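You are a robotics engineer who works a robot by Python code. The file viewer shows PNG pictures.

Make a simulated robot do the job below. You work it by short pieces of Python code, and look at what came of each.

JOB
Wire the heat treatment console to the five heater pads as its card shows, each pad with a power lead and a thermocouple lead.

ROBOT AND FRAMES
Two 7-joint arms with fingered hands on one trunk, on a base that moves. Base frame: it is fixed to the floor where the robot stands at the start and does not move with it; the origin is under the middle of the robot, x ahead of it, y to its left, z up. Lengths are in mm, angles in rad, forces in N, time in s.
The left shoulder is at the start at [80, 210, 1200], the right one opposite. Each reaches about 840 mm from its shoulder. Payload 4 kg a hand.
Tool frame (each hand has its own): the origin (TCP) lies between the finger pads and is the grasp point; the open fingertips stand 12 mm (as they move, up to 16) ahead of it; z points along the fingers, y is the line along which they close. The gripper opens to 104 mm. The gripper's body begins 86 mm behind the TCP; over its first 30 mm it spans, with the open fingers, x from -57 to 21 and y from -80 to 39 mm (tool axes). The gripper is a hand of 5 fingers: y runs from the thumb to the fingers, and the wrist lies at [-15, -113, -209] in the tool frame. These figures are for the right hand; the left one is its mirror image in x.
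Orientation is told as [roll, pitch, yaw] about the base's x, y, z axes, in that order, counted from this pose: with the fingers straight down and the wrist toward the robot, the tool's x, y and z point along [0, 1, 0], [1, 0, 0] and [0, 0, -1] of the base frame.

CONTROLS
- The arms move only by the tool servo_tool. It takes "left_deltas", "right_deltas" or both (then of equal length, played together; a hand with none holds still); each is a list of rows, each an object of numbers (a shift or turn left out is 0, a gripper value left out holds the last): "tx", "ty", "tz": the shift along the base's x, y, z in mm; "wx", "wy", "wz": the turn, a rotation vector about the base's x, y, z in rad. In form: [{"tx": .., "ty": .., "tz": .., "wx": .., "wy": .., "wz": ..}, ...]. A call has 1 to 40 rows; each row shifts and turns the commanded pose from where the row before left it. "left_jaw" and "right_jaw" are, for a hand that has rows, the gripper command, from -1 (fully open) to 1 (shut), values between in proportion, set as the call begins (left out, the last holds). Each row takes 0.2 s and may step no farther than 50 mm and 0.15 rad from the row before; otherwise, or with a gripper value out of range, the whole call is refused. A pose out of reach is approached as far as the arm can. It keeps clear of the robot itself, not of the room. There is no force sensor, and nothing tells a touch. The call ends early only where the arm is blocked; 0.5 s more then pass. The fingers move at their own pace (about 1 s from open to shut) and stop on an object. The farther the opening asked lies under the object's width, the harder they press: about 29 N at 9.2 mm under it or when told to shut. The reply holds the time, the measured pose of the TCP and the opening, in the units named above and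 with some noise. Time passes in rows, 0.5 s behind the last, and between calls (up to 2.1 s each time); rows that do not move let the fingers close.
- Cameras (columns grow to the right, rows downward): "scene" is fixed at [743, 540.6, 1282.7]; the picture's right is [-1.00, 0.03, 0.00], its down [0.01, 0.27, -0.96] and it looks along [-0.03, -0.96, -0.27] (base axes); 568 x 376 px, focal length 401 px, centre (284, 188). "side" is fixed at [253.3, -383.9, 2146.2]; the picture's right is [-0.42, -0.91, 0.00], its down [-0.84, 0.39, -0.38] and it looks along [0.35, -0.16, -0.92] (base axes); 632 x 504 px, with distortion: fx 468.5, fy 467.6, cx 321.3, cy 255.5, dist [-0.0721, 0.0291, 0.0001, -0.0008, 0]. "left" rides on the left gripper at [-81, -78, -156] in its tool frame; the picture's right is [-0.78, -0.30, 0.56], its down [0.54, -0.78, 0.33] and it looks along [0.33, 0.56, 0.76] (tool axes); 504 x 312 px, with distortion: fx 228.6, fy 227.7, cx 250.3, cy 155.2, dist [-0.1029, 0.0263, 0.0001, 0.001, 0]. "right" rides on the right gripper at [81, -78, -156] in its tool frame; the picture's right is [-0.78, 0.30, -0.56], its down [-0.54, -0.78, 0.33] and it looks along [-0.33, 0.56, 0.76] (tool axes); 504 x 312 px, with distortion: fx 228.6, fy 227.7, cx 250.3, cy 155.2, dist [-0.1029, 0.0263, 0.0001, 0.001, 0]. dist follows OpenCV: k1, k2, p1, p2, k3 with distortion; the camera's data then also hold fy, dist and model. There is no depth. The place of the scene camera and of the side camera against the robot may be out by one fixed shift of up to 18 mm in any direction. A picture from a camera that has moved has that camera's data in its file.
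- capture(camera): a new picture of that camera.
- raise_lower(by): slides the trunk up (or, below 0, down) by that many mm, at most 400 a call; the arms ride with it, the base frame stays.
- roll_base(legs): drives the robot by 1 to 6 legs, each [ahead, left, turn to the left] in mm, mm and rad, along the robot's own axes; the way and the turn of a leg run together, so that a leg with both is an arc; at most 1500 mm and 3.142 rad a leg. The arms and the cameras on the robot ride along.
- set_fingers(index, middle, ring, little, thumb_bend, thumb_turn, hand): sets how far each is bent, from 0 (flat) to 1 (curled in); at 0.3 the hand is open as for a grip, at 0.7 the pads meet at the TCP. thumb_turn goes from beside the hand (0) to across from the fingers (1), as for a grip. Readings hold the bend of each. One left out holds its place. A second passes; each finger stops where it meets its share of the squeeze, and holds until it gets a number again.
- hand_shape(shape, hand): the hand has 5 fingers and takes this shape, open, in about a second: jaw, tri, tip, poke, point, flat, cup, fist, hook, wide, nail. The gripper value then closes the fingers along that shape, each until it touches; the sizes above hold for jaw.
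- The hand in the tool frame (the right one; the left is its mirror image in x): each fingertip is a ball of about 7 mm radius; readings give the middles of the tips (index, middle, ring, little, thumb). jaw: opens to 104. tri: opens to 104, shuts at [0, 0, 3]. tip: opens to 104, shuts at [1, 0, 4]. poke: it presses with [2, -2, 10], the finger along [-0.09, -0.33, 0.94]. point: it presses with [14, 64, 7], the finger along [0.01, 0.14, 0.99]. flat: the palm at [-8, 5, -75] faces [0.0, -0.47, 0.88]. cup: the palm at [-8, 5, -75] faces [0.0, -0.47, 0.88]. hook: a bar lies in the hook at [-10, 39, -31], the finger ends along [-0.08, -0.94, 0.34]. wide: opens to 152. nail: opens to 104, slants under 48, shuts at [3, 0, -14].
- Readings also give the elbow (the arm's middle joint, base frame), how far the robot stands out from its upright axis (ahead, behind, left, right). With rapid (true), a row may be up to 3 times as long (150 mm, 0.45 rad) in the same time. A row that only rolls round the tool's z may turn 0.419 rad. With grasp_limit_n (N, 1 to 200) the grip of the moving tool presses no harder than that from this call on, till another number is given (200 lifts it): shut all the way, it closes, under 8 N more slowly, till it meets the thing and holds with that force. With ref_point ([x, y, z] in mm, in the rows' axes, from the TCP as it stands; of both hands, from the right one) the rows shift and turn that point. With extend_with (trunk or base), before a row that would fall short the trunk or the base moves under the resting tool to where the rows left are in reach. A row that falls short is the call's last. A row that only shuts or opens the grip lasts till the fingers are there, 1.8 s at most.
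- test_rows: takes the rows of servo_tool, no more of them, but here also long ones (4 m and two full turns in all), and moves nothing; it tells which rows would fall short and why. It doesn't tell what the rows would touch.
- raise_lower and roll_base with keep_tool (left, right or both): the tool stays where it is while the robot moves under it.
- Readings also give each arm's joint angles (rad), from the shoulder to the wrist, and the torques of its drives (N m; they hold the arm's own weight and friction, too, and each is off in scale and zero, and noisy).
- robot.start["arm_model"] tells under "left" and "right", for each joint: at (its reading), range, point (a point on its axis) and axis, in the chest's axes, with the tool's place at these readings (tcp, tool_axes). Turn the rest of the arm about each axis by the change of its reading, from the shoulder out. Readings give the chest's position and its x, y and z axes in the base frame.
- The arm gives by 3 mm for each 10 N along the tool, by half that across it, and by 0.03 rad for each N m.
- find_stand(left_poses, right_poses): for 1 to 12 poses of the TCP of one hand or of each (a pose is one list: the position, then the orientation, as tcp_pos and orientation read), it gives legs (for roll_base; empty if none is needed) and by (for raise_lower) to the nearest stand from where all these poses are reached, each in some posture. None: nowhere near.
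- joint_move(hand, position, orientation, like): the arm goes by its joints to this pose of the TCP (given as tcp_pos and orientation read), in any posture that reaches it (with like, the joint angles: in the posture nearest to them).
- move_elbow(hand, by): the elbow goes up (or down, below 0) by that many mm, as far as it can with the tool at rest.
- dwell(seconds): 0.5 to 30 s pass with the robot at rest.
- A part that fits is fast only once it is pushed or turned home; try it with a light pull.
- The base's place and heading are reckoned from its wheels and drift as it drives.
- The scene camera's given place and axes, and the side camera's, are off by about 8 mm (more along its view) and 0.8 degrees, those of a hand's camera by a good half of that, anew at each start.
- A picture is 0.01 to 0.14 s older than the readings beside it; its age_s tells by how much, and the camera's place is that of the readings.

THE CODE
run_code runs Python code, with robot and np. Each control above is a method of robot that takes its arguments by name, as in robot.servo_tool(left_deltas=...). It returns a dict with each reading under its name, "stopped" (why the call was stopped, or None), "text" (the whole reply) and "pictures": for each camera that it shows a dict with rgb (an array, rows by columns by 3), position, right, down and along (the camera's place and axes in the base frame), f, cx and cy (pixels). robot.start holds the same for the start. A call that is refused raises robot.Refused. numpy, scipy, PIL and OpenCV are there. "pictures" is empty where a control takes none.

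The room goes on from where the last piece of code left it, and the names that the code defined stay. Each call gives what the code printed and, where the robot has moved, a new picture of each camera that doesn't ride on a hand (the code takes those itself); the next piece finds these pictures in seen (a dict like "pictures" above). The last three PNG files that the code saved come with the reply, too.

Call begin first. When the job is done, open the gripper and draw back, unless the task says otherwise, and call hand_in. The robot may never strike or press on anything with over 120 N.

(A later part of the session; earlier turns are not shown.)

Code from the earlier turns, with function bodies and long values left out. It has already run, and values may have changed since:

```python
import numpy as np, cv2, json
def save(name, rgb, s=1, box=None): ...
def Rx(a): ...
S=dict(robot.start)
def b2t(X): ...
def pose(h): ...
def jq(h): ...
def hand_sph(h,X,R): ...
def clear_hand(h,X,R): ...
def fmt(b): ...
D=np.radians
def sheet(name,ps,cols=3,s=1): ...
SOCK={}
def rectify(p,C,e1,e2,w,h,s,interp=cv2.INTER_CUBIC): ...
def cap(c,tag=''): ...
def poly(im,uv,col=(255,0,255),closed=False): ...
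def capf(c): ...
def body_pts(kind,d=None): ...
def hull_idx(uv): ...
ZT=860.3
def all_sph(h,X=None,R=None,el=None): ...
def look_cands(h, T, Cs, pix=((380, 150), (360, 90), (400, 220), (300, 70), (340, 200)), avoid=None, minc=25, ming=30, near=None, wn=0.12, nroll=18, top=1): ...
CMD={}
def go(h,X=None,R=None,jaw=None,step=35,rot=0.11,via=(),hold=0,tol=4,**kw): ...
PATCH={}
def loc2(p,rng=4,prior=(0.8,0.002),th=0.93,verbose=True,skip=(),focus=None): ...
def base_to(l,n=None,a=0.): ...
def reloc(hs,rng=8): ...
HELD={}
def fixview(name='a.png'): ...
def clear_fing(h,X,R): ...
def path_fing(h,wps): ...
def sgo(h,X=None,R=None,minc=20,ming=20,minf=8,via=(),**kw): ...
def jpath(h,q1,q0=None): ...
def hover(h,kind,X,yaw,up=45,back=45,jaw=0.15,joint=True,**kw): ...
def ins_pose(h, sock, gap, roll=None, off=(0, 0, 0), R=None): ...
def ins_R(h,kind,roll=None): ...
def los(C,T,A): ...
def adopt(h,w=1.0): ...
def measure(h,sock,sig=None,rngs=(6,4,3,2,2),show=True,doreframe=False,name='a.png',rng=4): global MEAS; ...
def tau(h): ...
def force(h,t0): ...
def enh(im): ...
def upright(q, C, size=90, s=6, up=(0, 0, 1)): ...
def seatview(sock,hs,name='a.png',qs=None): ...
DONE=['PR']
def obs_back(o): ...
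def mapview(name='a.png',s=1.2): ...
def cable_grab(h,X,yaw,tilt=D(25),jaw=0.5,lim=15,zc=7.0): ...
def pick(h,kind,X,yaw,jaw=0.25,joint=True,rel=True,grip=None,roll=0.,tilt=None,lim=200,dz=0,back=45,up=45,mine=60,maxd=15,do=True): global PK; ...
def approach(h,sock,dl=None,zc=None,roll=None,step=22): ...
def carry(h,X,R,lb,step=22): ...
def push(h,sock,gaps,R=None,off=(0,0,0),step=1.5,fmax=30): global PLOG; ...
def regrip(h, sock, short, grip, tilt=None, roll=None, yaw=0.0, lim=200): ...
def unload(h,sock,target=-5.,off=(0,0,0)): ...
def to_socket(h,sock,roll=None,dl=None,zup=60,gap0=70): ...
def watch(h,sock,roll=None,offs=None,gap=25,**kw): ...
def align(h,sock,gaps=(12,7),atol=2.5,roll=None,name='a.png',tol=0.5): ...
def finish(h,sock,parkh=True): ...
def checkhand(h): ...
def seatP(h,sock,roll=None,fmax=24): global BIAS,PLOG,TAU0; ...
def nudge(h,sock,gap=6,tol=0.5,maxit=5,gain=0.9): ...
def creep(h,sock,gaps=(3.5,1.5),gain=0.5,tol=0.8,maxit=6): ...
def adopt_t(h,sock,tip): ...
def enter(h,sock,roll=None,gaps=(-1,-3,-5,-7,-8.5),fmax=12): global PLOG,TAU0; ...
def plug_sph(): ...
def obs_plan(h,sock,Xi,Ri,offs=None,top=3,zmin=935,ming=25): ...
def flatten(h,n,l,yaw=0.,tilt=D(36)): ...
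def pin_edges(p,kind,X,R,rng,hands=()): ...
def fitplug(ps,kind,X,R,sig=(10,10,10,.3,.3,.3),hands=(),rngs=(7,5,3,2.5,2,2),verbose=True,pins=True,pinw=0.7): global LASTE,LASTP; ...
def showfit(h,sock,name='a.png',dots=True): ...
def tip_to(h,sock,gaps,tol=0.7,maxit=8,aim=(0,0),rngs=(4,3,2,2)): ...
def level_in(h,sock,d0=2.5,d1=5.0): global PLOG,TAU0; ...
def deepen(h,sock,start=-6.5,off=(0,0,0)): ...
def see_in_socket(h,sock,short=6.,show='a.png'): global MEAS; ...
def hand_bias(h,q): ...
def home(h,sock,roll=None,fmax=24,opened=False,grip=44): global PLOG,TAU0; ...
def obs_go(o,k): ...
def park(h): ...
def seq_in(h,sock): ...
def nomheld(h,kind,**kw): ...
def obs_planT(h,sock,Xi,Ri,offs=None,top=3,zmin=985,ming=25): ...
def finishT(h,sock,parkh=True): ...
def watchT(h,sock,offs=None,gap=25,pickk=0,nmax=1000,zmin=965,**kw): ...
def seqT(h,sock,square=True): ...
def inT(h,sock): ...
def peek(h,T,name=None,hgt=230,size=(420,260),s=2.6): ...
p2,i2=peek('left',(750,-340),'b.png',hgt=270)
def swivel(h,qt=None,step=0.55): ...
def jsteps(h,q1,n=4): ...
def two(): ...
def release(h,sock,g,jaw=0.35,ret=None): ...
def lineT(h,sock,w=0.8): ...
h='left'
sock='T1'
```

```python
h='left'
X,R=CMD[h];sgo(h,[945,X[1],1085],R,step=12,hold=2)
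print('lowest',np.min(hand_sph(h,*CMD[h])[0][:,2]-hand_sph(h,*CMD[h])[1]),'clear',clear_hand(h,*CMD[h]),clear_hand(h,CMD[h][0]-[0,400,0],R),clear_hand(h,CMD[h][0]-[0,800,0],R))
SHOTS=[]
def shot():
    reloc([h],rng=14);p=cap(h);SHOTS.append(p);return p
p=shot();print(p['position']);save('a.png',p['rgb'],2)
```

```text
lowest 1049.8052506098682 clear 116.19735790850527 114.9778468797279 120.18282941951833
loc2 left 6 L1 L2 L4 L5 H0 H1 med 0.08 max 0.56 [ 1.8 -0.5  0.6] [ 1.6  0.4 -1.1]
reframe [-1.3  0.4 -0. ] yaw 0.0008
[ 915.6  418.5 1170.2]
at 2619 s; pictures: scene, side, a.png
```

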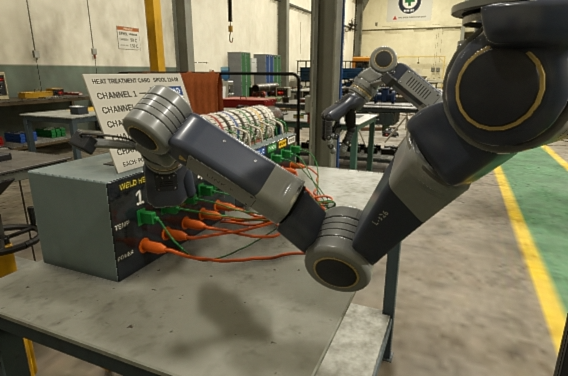

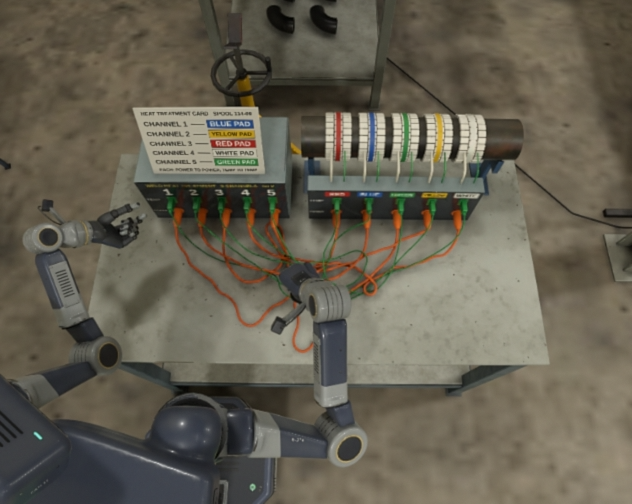

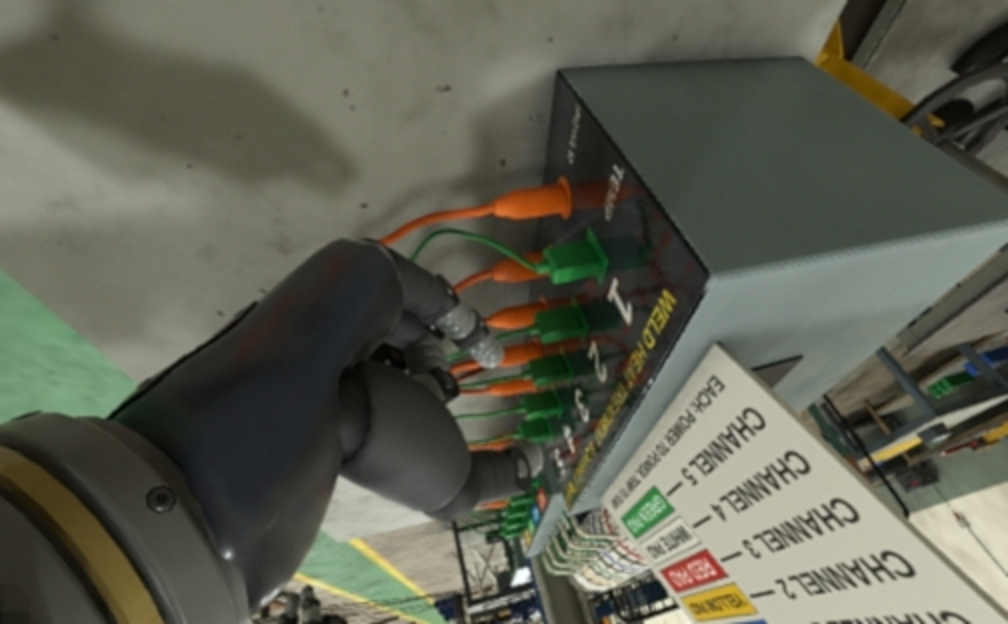

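```python
X,R=CMD[h];sgo(h,[965,X[1]-70,1052],R,step=12,hold=2)
Hs=hand_sph(h,*CMD[h]);print('lowest',np.min(Hs[0][:,2]-Hs[1]),'clear',[round(clear_hand(h,CMD[h][0]-[0,d,0],R)) for d in (0,200,400,600,800)],'fing',clear_fing(h,*CMD[h]),jq(h),b2t(S['left_elbow']))
SHOTS=[];shot()
for lb in (136,64,-8,-80):
    base_to(lb);shot()
sheet('a.png',SHOTS,3)
```

```text
lowest 1016.8052506098682 clear [93, 93, 96, 95, 95] fing 65.53472466452624 [-0.6  0.8  0.6  1.4  0.3 -1.5  2.3] [ 563.6  286.9 1033.3]
loc2 left 7 L1 L2 L3 L4 H0 H1 tc med 0.12 max 0.41 [-0.4 -0.1 -0.6] [ 1.4  2.7 -0. ]
reframe [ 0.7 -0.1  0.4] yaw 0.0000
base [318.616, 130.833, 0.0] dt 2.2
loc2 left 8 L1 L2 L3 L4 L5 H0 H1 H2 med 0.07 max 0.59 [-1.7  0.5 -0.3] [0.2 0.1 1.2]
reframe [ 1.5 -0.6  0.1] yaw -0.0008
base [315.808, 69.626, 0.006] dt 2.1
loc2 left 8 L2 L3 L4 L5 LR H1 H2 H3 med 0.09 max 0.30 [0.1 0.1 0.3] [ 1.4  0.4 -1.9]
reframe [ 0.3 -0.1  0. ] yaw 0.0014
base [323.043, -12.57, -0.0] dt 2.2
loc2 left 7 L3 L4 L5 LB H2 H3 H4 med 0.13 max 0.56 [ 0.5 -0.1  0.8] [ 3.8 -0.   2.7]
reframe [-1.  -0.6 -0. ] yaw -0.0019
base [320.973, -78.624, -0.001] dt 2.1
loc2 left 7 L4 L5 LB LG H3 H4 H5 med 0.22 max 0.89 [-0.3 -0.  -0.2] [ 0.1  3.4 -0.9]
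reframe [0.8 0.1 0.2] yaw 0.0006
at 2630 s; pictures: scene, side, a.png
```

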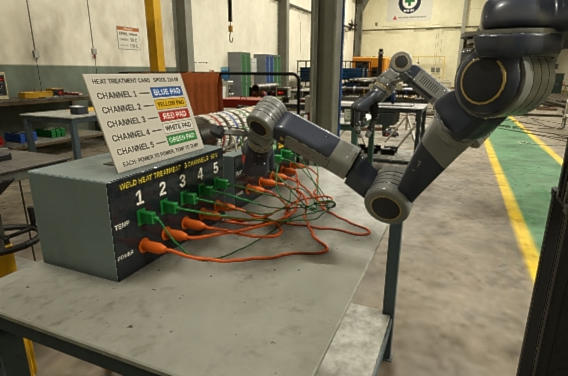

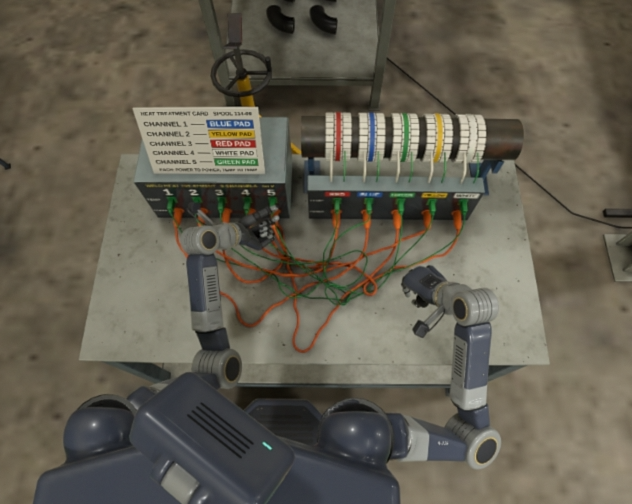

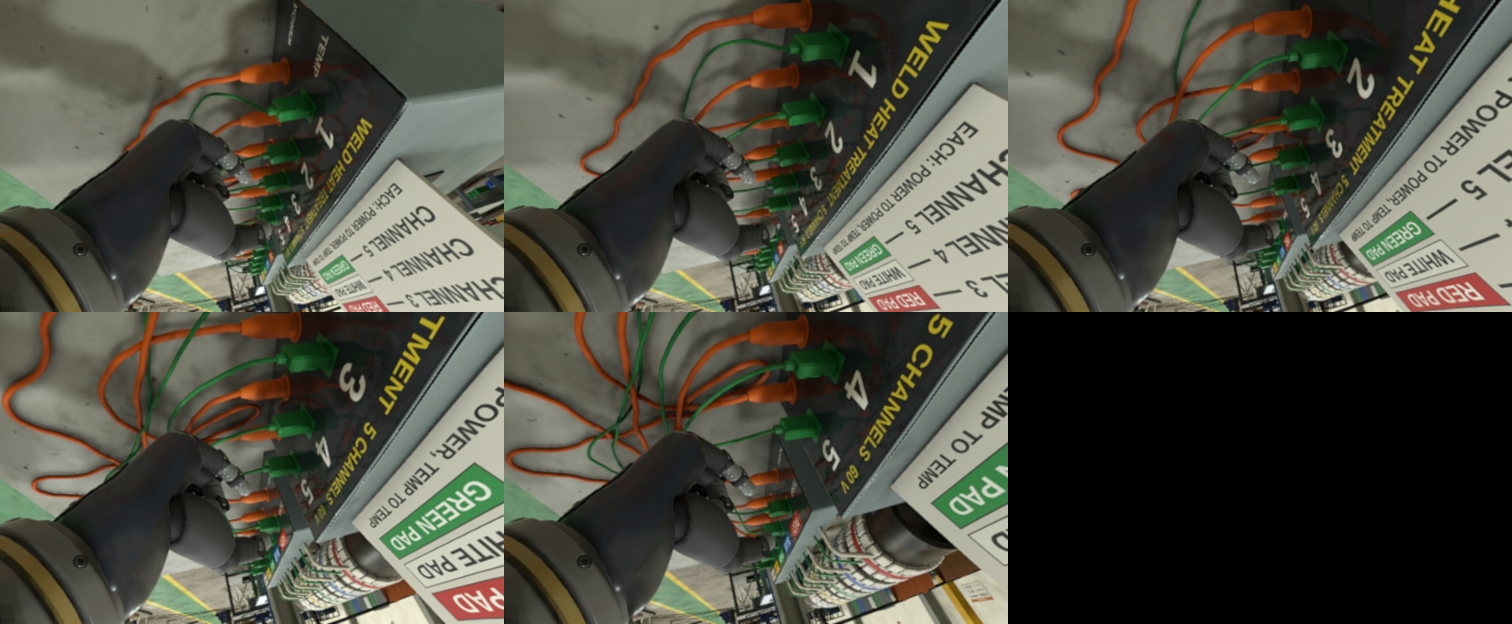

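```python
def seatsheet(ps,socks,name):
    ims=[]
    for k in 'TP':
        for p,s in zip(ps,socks):
            sk=k+s;q=loc2(p,focus=SOCK[sk],prior=(1.0,0.0025),verbose=False,skip=tuple(x for x in PATCH if x[0] in 'PT'))
            R=np.eye(3) if k=='P' else Rx(D(90))
            im,tf=upright(q,SOCK[sk]+[-25,0,0],size=76,s=4);im=im.copy();uv=tf(SOCK[sk]+body_pts(k)@R.T);poly(im,uv[hull_idx(uv)],(0,255,255),True)
            cv2.putText(im,sk,(4,16),0,0.6,(255,255,255),2);ims.append(im)
    sheet(name,ims,len(socks))
S1=SHOTS[:];seatsheet(S1,'12345','a.png')
SHOTS=[]
for s in 'RBGYW':
    base_to(SOCK['T'+s][1]-10);shot()
seatsheet(SHOTS,'RBGYW','b.png')
```

```text
base [317.515, -276.919, 0.001] dt 2.9
loc2 left 4 LR LB LW tp med 0.06 max 0.23 [-0.3 -0.1  1.1] [ 0.7 -0.2  0.5]
reframe [ 0.2 -0.1 -0.3] yaw -0.0003
base [325.051, -374.836, 0.001] dt 2.3
loc2 left 4 LR LB LG LW med 0.10 max 0.14 [-0.5 -0.6  1.2] [ 2.7 -0.2  2.3]
reframe [ 0.  -0.  -0.2] yaw -0.0016
base [317.341, -463.419, 0.004] dt 2.2
loc2 left 3 LB LG LW med 0.03 max 0.04 [-0.3 -1.8 -0.5] [ 2.7  0.3 -2.1]
reframe [0.7 1.7 0.3] yaw 0.0000
base [323.223, -544.779, 0.003] dt 2.2
loc2 left 3 LG LY LW med 0.02 max 0.05 [-0.5 -0.4 -0.4] [ 1.2  0.3 -1.6]
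reframe [0.8 0.4 0.2] yaw 0.0000
base [319.44, -643.425, 0.001] dt 2.3
loc2 left 1 LY med 0.01 max 0.01 [ 0.7 -0.8  0.9] [-0.4 -0.5 -0.1]
reloc failed
at 2642 s; pictures: scene, side, a.png, b.png
```

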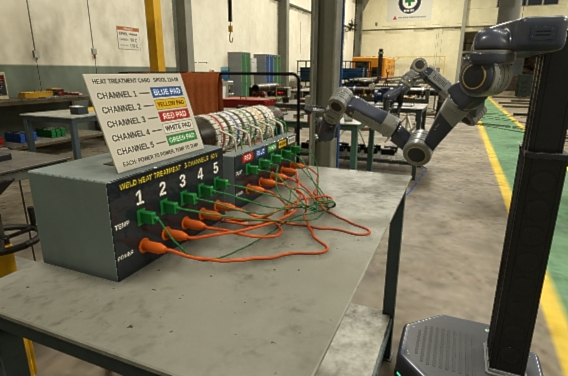

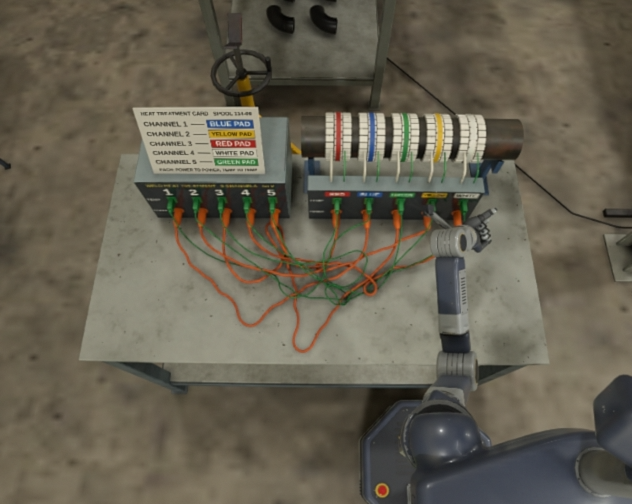

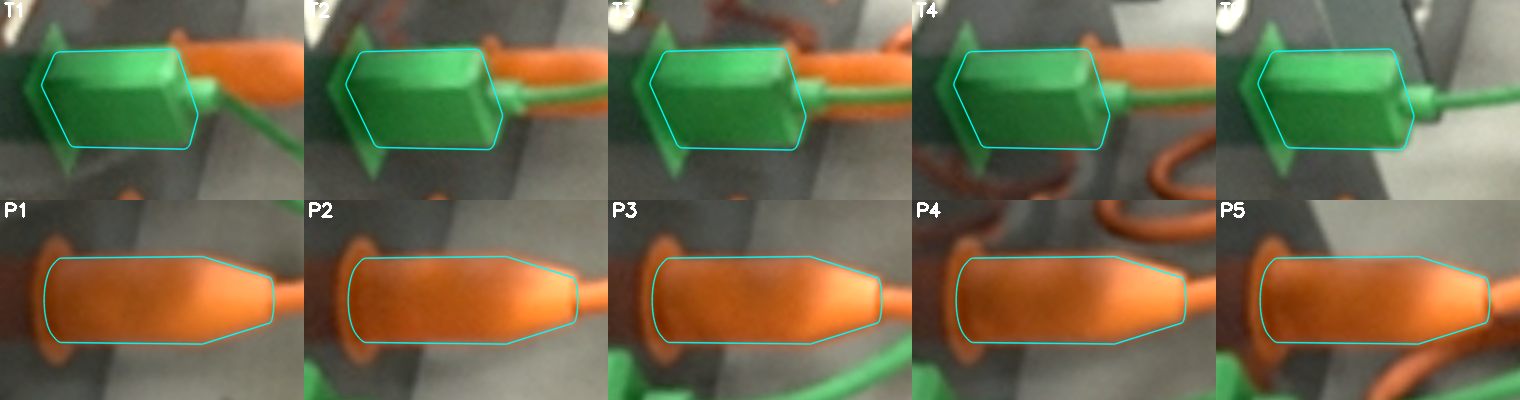

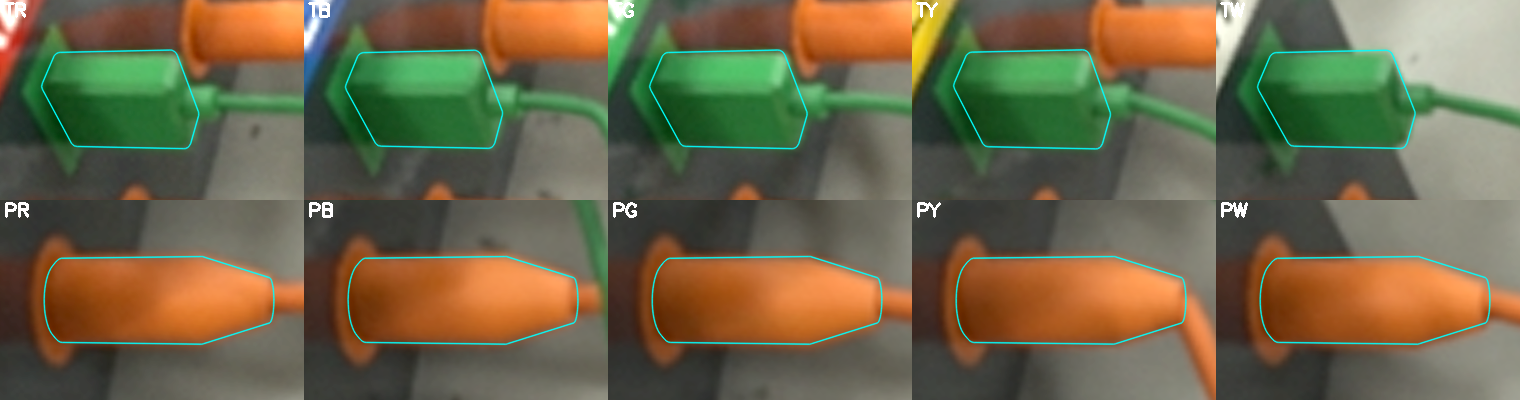

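```python
X,R=CMD[h];sgo(h,X+[-90,0,40],R,step=15)
park(h);base_to(-420)
p1,im1=peek('left',(850,-240),None,hgt=250,size=(520,330),s=2.8)
save('a.png',im1);save('b.png',p1['rgb'],2.8)
```

```text
base [323.657, -421.559, 0.006] dt 2.8
at 2655 s; pictures: scene, side, a.png, b.png
```

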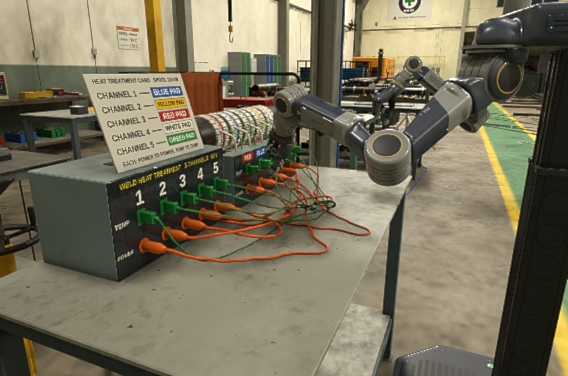

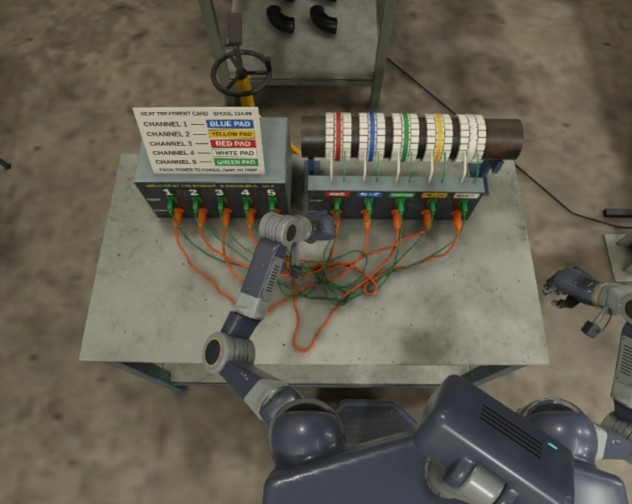

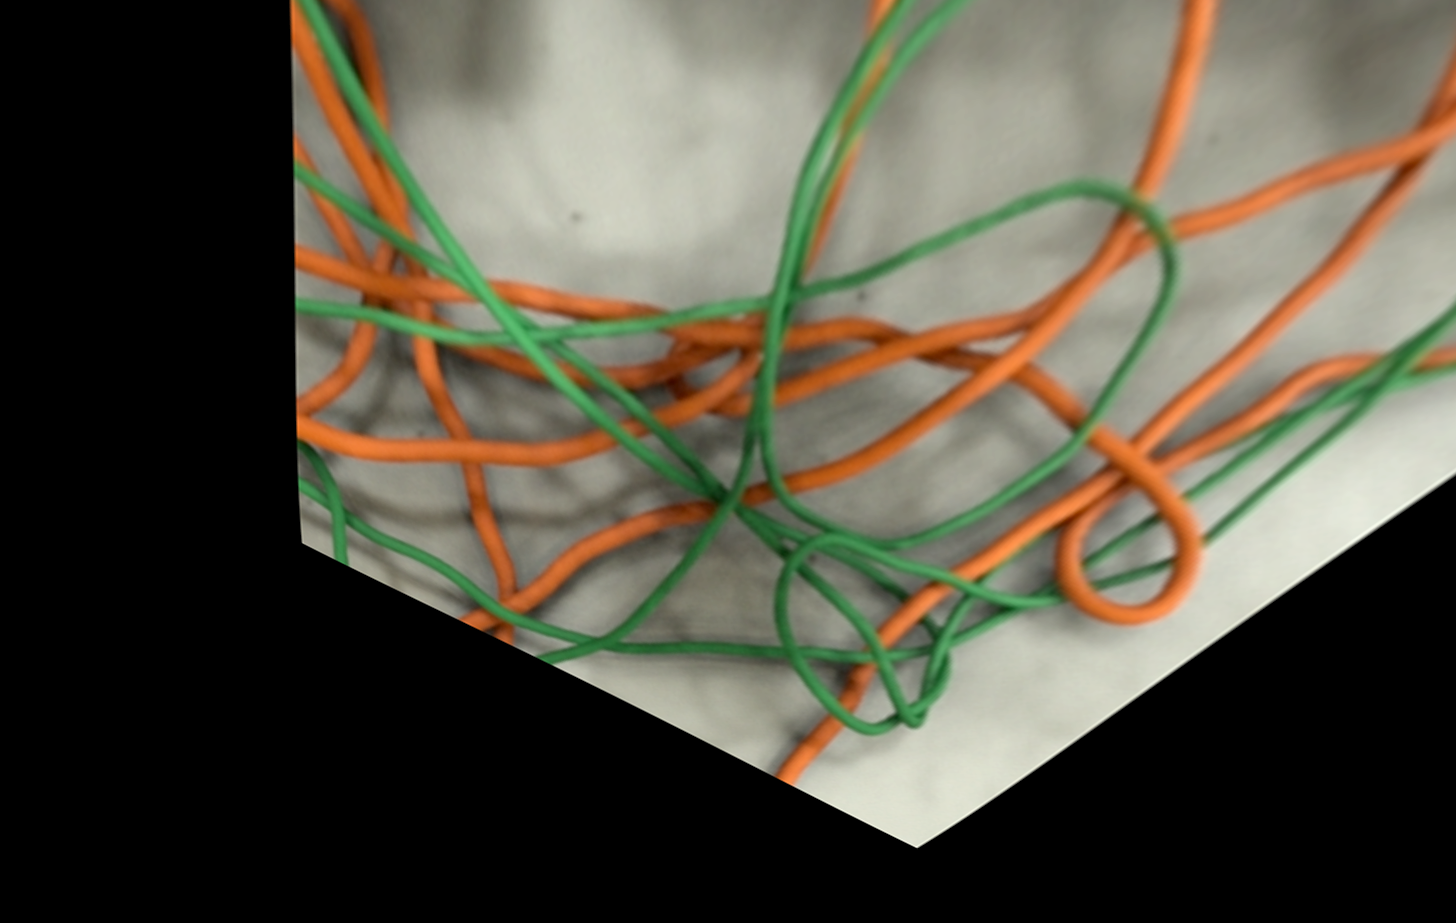

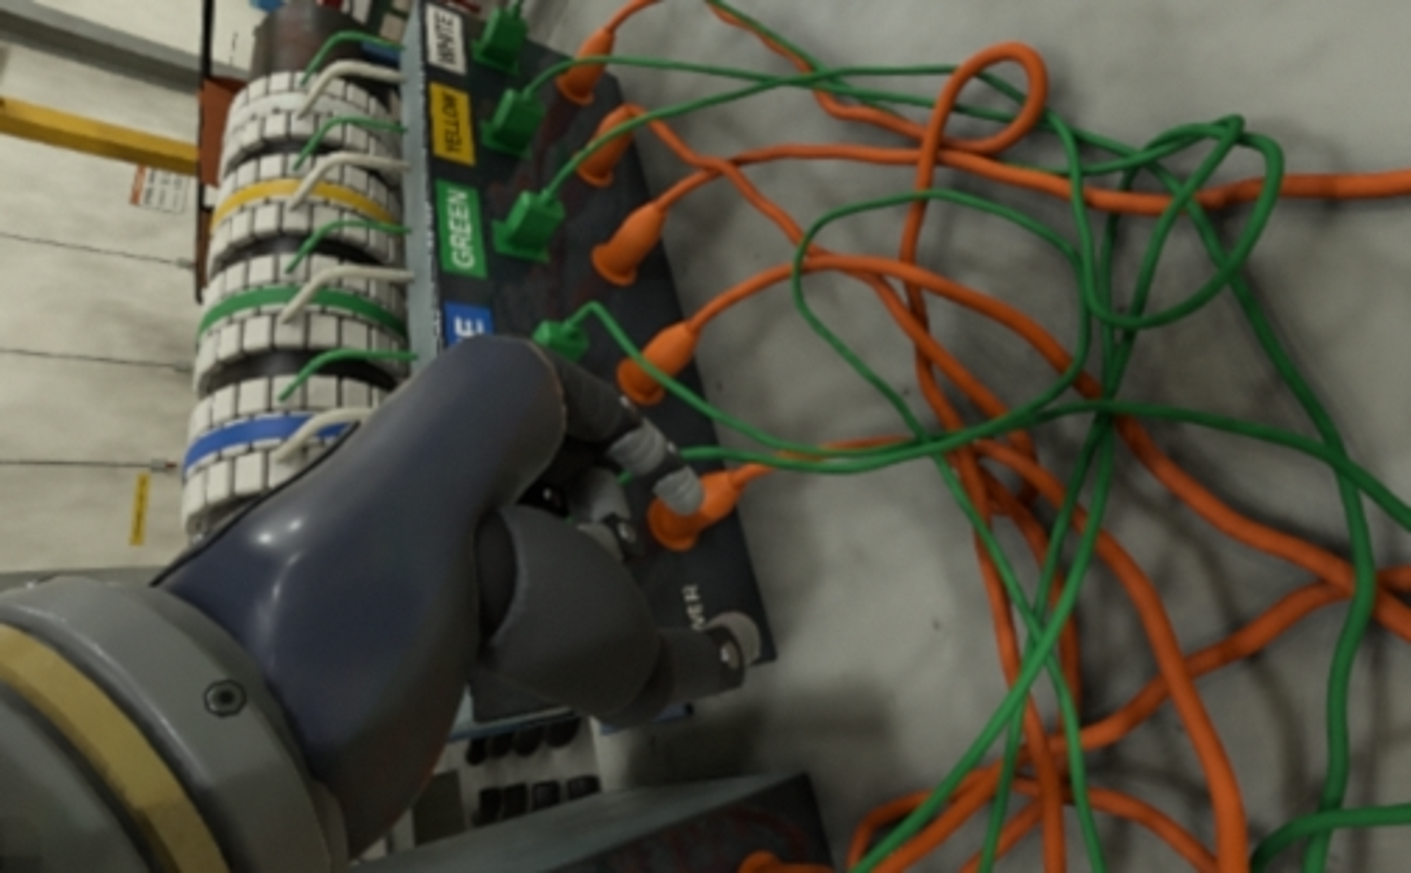

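```python
ims=[]
ims.append(enh(rectify(p1,(885,-220,ZT+12),(0,-1,0),(-1,0,0),170,120,4.5)[0]))
p2,_=peek('left',(880,-170),None,hgt=205)
ims.append(enh(rectify(p2,(885,-220,ZT+12),(0,-1,0),(-1,0,0),170,120,4.5)[0]))
sheet('a.png',ims,2);save('b.png',p2['rgb'],2.8);print(p1['position'],p2['position'])
```

```text
Traceback (most recent call last):
  File "code276", line 3, in <module>
    p2,_=peek('left',(880,-170),None,hgt=205)
         ~~~~^^^^^^^^^^^^^^^^^^^^^^^^^^^^^^^^
  File "code151", line 4, in peek
    c=[k for k in c if k[3][1][5]<0 and k[1][2]>985];k=c[0]
                                                       ~^^^
IndexError: list index out of range
at 2655 s; pictures: none, as the robot has not moved
```

```python
X,R=CMD[h];print(X,p1['position'])
ps=[p1]
for d in ([-40,60,-10],[-70,-40,-20]):
    sgo(h,X+d,R,step=15,hold=2);ps.append(cap(h));print(ps[-1]['position'])
ims=[enh(rectify(p,(885,-220,ZT+12),(0,-1,0),(-1,0,0),170,120,4.4)[0]) for p in ps]
sheet('a.png',ims,2)
```

```text
[ 923.7 -219.9  992. ] [ 769.9 -180.5 1117.7]
[ 728.8 -119.7 1106.4]
[ 700.2 -221.5 1096.6]
at 2658 s; pictures: scene, side, a.png
```

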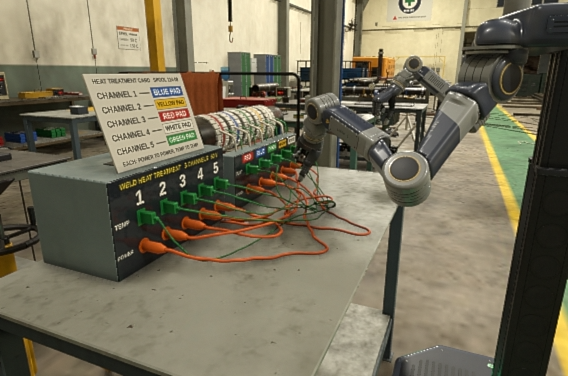

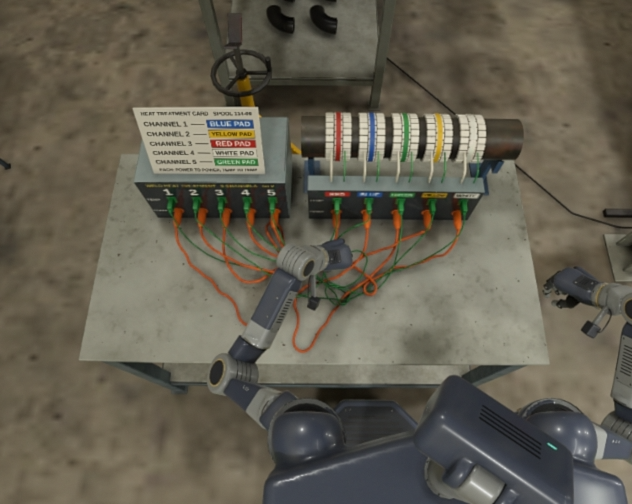

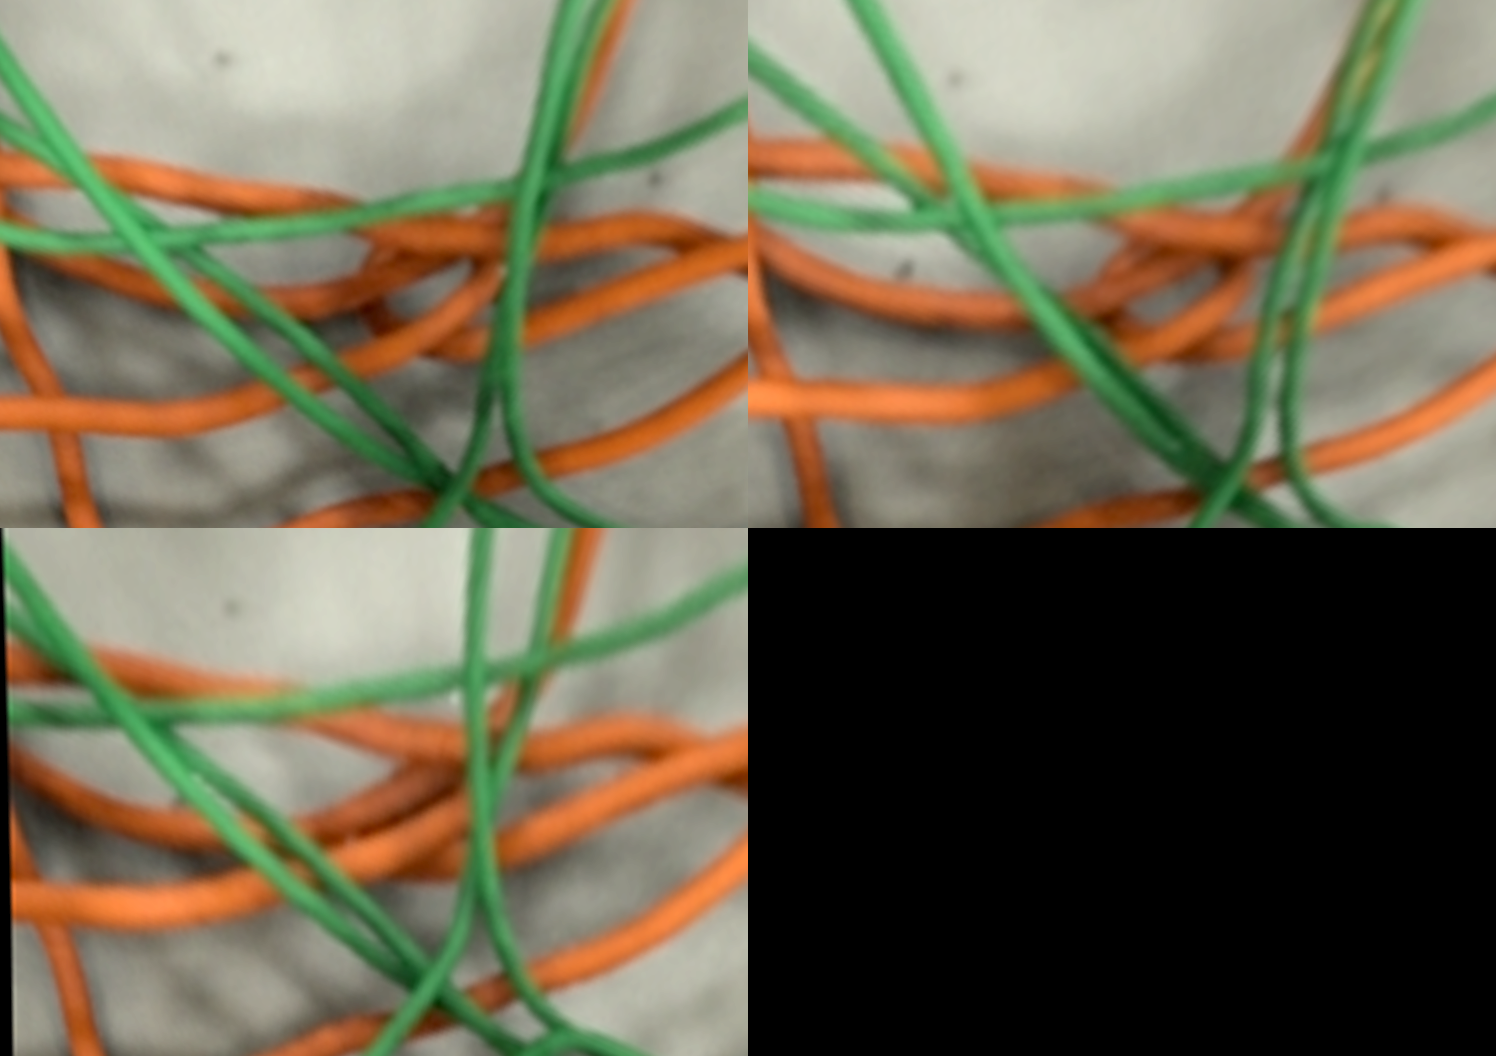

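```python
X,R=CMD[h];sgo(h,X+[-20,0,70],R,step=15)
```

```text
at 2660 s; pictures: scene, side
```

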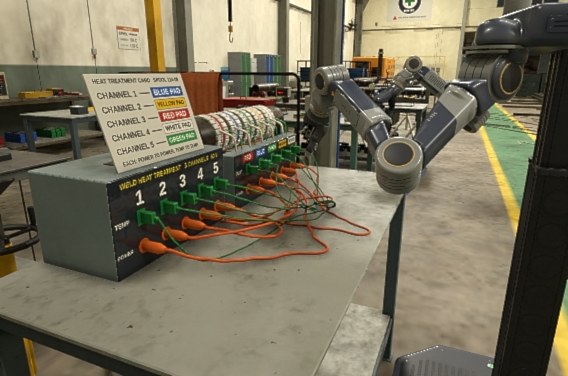

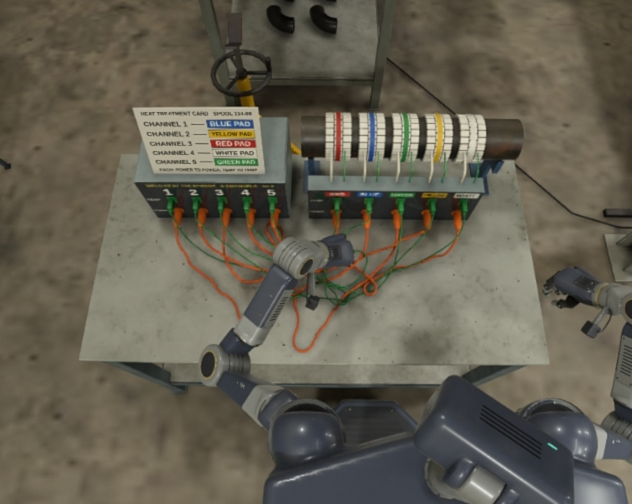

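```python
T=np.array([885,-220,872.])
Cs=[T+d for d in ([0,70,135],[40,70,135],[-50,60,135],[0,30,160],[50,20,160],[-60,0,150],[0,-60,140],[60,-40,150])]
c=look_cands(h,T,Cs,pix=((450,50),(440,150),(330,35),(450,260),(150,35)),avoid=all_sph('right'),minc=40,top=400,wn=0.1)
def low(k):
    P_,r_=hand_sph(h,k[1],k[2]);return min(np.min(P_[:,2]-r_),k[1][2]-25)
PS=plug_sph()
c=[k for k in c if k[3][1][5]<0 and low(k)>965 and k[1][0]<950]
for k in c[:25]: print(round(k[0],2),k[1],'low %.0f'%low(k),fmt(k[3]),Cs[k[6]]-T,k[7])
print(jq(h))
```

```text
[ 0.8  1.  -1.   1.8  1.2 -1.5 -0.9]
at 2660 s; pictures: none, as the robot has not moved
```

```python
c=look_cands(h,T,Cs,pix=((450,50),(440,150),(330,35),(450,260),(150,35),(480,20)),avoid=all_sph('right'),minc=40,top=400,wn=0.05,nroll=24)
c.sort(key=lambda k:-low(k))
for k in c[:25]: print(round(k[0],2),k[1],'low %.0f'%low(k),fmt(k[3]),Cs[k[6]]-T,k[7])
```

```text
0.3 [ 838.6 -331.2  998.2] low 973 q=[0.42, 1.5, -2.09, 0.7, -0.25, 1.71, -0.51] m=0.30 cl=71 cb=178 el=[665.0, -69.0, 1245.0] [ 40.  70. 135.] (480, 20)
0.24 [ 801.4 -308.1  997.3] low 972 q=[0.47, 1.52, -2.11, 0.79, -0.34, 1.77, -0.76] m=0.23 cl=82 cb=183 el=[657.0, -55.0, 1251.0] [ 40.  70. 135.] (480, 20)
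0.53 [ 952.5 -322.6  995.5] low 970 q=[0.71, 0.91, -1.14, 1.3, 1.57, -0.96, -2.55] m=0.45 cl=151 cb=151 el=[561.0, -43.0, 1065.0] [-50.  60. 135.] (480, 20)
0.15 [ 781.8 -145.8  995.5] low 970 q=[-0.38, 1.51, 2.07, 0.65, 0.4, 1.8, -2.55] m=0.21 cl=89 cb=108 el=[671.0, -333.0, 1247.0] [ 60. -40. 150.] (480, 20)
0.35 [ 879.9 -345.3  993.3] low 968 q=[0.36, 1.47, -2.08, 0.59, -0.18, 1.65, -0.28] m=0.36 cl=59 cb=173 el=[673.0, -87.0, 1236.0] [ 40.  70. 135.] (480, 20)
0.2 [ 811.  -113.2  992.5] low 967 q=[-0.35, 1.38, 1.68, 0.56, -2.42, -1.76, 0.26] m=0.25 cl=81 cb=106 el=[669.0, -326.0, 1202.0] [ 60. -40. 150.] (480, 20)
0.54 [ 914.4 -343.8  990.8] low 966 q=[0.78, 1.36, -1.81, 1.37, -0.75, 0.63, 0.12] m=0.76 cl=179 cb=203 el=[592.0, 15.0, 1199.0] [-50.  60. 135.] (480, 20)
0.2 [ 770.6 -277.5  990.5] low 966 q=[0.52, 1.53, -2.13, 0.85, 2.68, -1.82, 2.12] m=0.18 cl=90 cb=186 el=[650.0, -44.0, 1255.0] [ 40.  70. 135.] (480, 20)
0.53 [ 895.3 -349.6  986.4] low 961 q=[0.61, 1.38, -1.76, 0.99, -0.57, 1.2, -0.07] m=0.79 cl=110 cb=191 el=[628.0, -22.0, 1201.0] [  0.  70. 135.] (480, 20)
0.52 [ 851.6 -346.9  985. ] low 960 q=[0.66, 1.38, -1.77, 1.08, -0.62, 1.3, -0.27] m=0.71 cl=124 cb=195 el=[619.0, -11.0, 1202.0] [  0.  70. 135.] (480, 20)
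0.3 [846.6 -88.8 984.7] low 960 q=[-0.26, 1.37, 1.65, 0.42, -2.41, -1.66, 0.07] m=0.34 cl=71 cb=113 el=[678.0, -303.0, 1199.0] [ 60. -40. 150.] (480, 20)
0.11 [ 922.3 -349.4  982.9] low 958 q=[0.28, 1.43, -2.07, 0.43, -0.14, 1.59, -0.06] m=0.39 cl=46 cb=166 el=[680.0, -108.0, 1224.0] [ 40.  70. 135.] (480, 20)
0.53 [ 938.4 -342.1  982.5] low 958 q=[0.56, 1.37, -1.75, 0.9, -0.54, 1.11, 0.12] m=0.79 cl=96 cb=187 el=[637.0, -33.0, 1201.0] [  0.  70. 135.] (480, 20)
0.19 [ 756.2 -276.2  981.2] low 956 q=[0.3, 1.68, -2.37, 0.88, 2.66, -1.82, 2.1] m=0.18 cl=113 cb=166 el=[677.0, -105.0, 1302.0] [ 50.  20. 160.] (480, 20)
0.54 [ 873.3 -355.5  980.8] low 956 q=[0.81, 1.35, -1.82, 1.43, -0.81, 0.73, -0.06] m=0.74 cl=193 cb=205 el=[586.0, 20.0, 1197.0] [-50.  60. 135.] (480, 20)
0.36 [ 843.3 -331.6  980.4] low 955 q=[0.4, 1.5, -2.08, 0.71, -0.33, 1.66, -0.44] m=0.35 cl=73 cb=177 el=[667.0, -73.0, 1243.0] [ 40.  70. 135.] (450, 50)
0.32 [ 807.7 -310.9  980.2] low 955 q=[0.47, 1.52, -2.09, 0.82, -0.41, 1.7, -0.69] m=0.31 cl=85 cb=182 el=[658.0, -56.0, 1251.0] [ 40.  70. 135.] (450, 50)
0.18 [ 744.1 -234.1  979.7] low 955 q=[0.33, 1.69, -2.39, 0.9, 2.52, -1.85, 1.81] m=0.16 cl=109 cb=168 el=[673.0, -97.0, 1306.0] [ 50.  20. 160.] (480, 20)
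0.21 [ 778.3 -314.   979. ] low 954 q=[0.27, 1.66, -2.35, 0.83, -0.37, 1.77, -0.77] m=0.21 cl=109 cb=163 el=[682.0, -115.0, 1296.0] [ 50.  20. 160.] (480, 20)
0.18 [ 748.5 -241.6  978.5] low 953 q=[0.55, 1.53, -2.15, 0.87, 2.54, -1.85, 1.83] m=0.16 cl=95 cb=189 el=[645.0, -35.0, 1256.0] [ 40.  70. 135.] (480, 20)
0.52 [ 810.1 -334.2  978.4] low 953 q=[0.71, 1.38, -1.79, 1.15, -0.69, 1.39, -0.47] m=0.62 cl=136 cb=198 el=[609.0, 0.0, 1203.0] [  0.  70. 135.] (480, 20)
0.29 [ 791.9 -137.7  977.7] low 953 q=[-0.39, 1.52, 2.06, 0.71, 0.45, 1.67, -2.6] m=0.34 cl=93 cb=106 el=[670.0, -337.0, 1249.0] [ 60. -40. 150.] (450, 50)
0.58 [ 944.  -326.1  977.4] low 952 q=[0.67, 0.91, -1.12, 1.28, 1.5, -1.05, -2.53] m=0.47 cl=149 cb=148 el=[567.0, -50.0, 1064.0] [-50.  60. 135.] (450, 50)
0.2 [ 769.8 -172.4  977.3] low 952 q=[-0.44, 1.53, 2.08, 0.77, 0.49, 1.76, -2.35] m=0.25 cl=100 cb=101 el=[663.0, -351.0, 1254.0] [ 60. -40. 150.] (450, 50)
0.53 [879.  -82.3 976.9] low 952 q=[-0.41, 0.88, 0.61, 1.0, -1.37, -1.48, -0.3] m=0.53 cl=126 cb=49 el=[597.0, -306.0, 1053.0] [  0. -60. 140.] (480, 20)
at 2660 s; pictures: none, as the robot has not moved
```

```python
ims=[enh(rectify(p,(885,-220,ZT+12),(0,-1,0),(-1,0,0),170,120,4.4)[0]) for p in (S1[4],SHOTS[0])]
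ims+=[enh(rectify(p,(840,-375,ZT+12),(0,-1,0),(-1,0,0),170,120,4.4)[0]) for p in (SHOTS[0],SHOTS[1])]
sheet('a.png',ims,2)
ims=[enh(rectify(p,(930,-90,ZT+12),(0,-1,0),(-1,0,0),220,220,3.4)[0]) for p in (S1[4],S1[3])]
sheet('b.png',ims,2)
```

```text
at 2660 s; pictures: a.png, b.png
```

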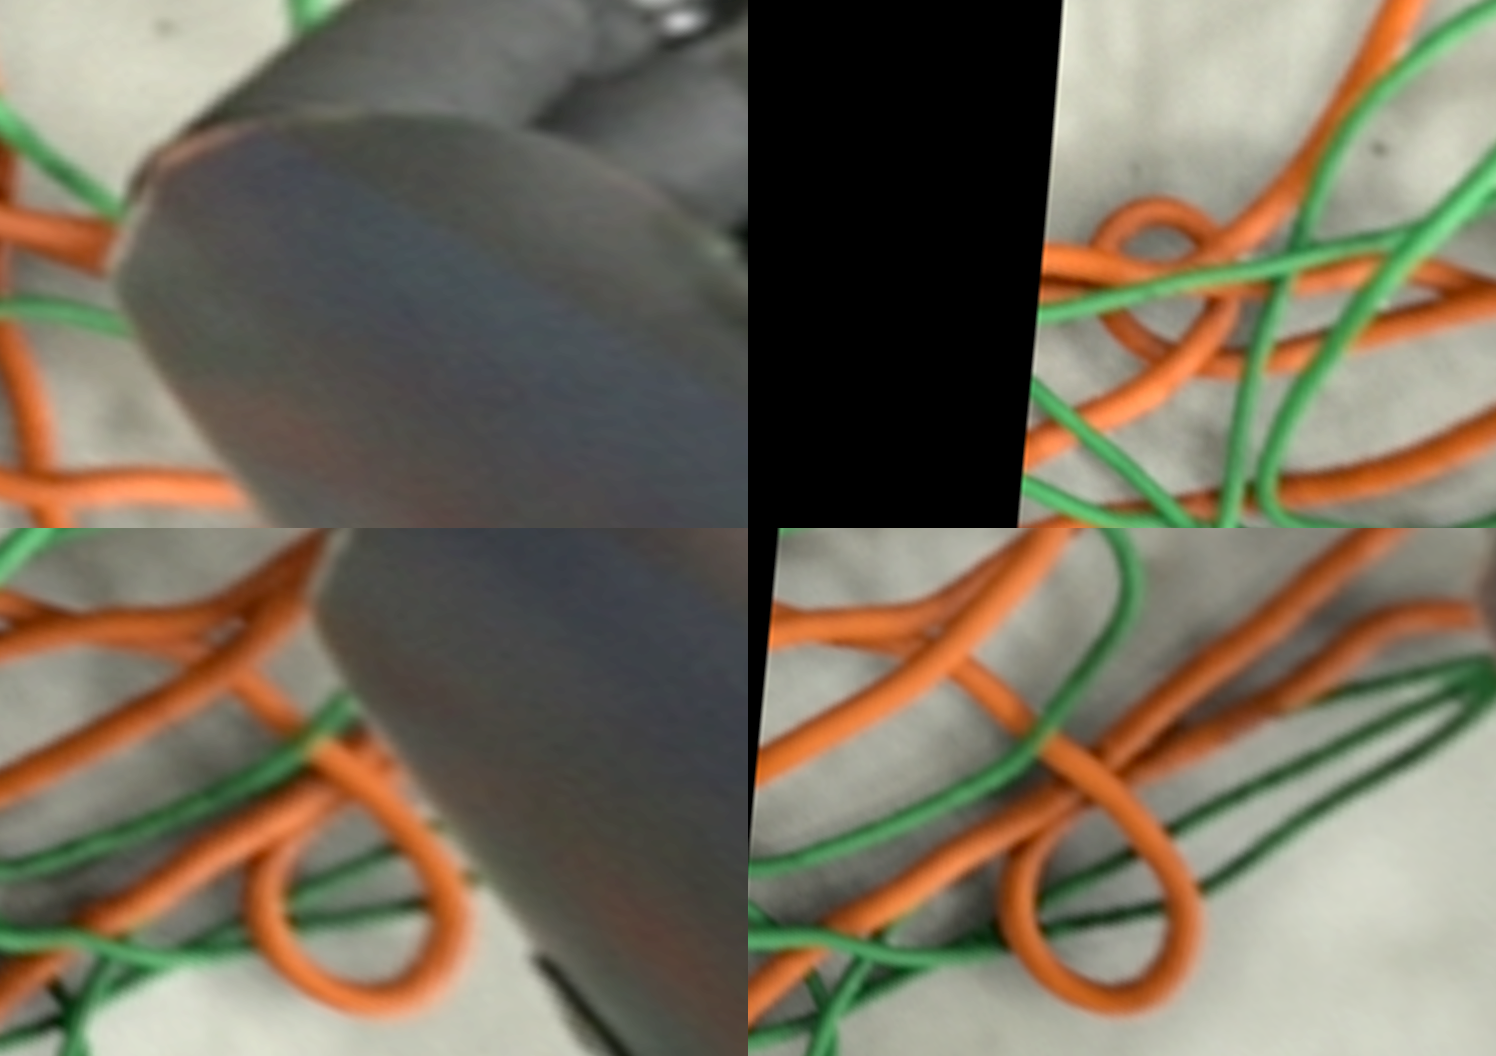

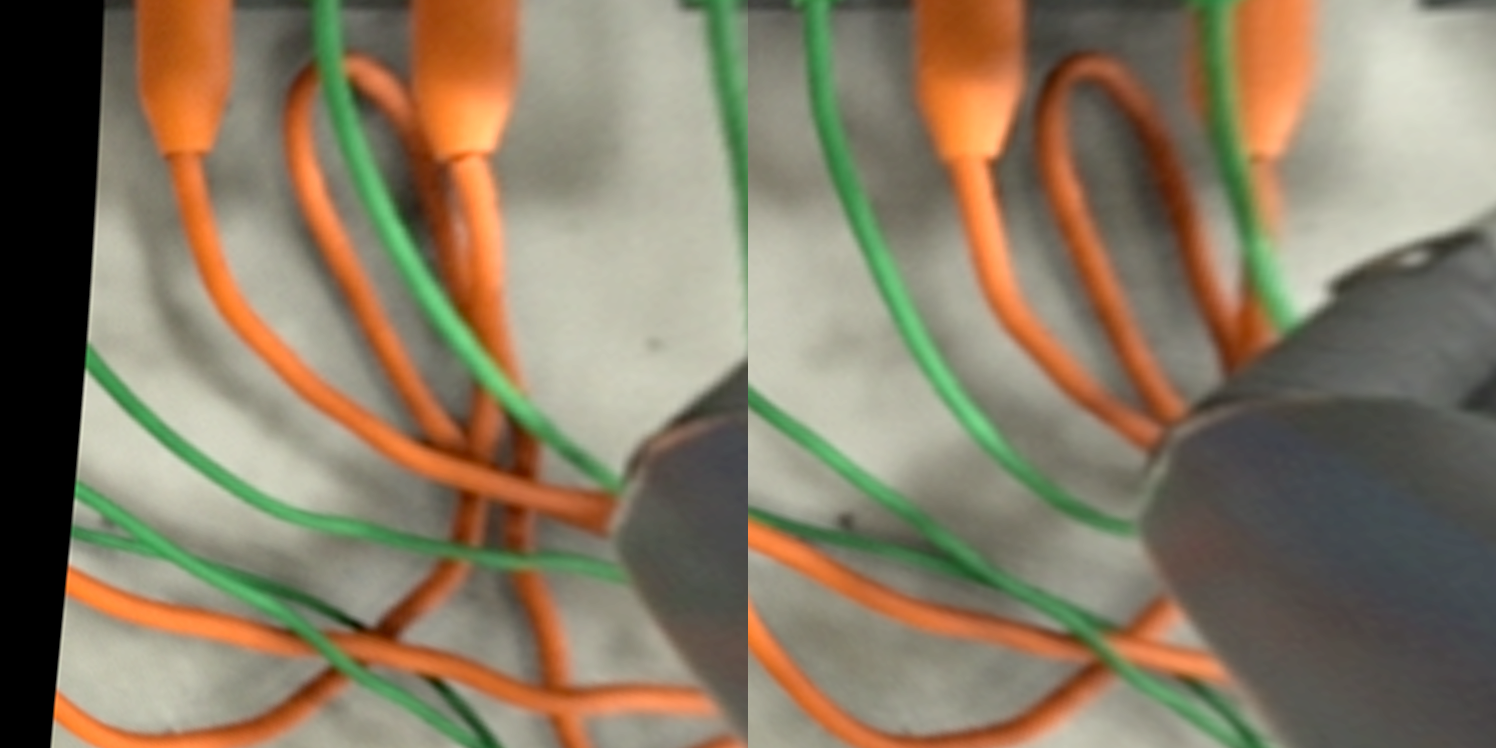

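```python
park('left')
for hh in ('left','right'): go(hh,jaw=-1,hold=6)
base_to(-300,60)
print(S['left_gripper_width'],S['right_gripper_width'],pose('left')[0],pose('right')[0],HELD)
fixview('a.png');mapview('b.png')
st=robot.start['pictures'];sheet('c.png',[st['side']['rgb'],capf('side')['rgb']],2,1.2)
```

```text
base [59.572, -295.949, 0.003] dt 3.8
96.9 98.6 [ 460.6   73.4 1079.8] [ 461.9 -661.9 1079.8] {}
at 2683 s; pictures: scene, side, a.png, b.png, c.png
```

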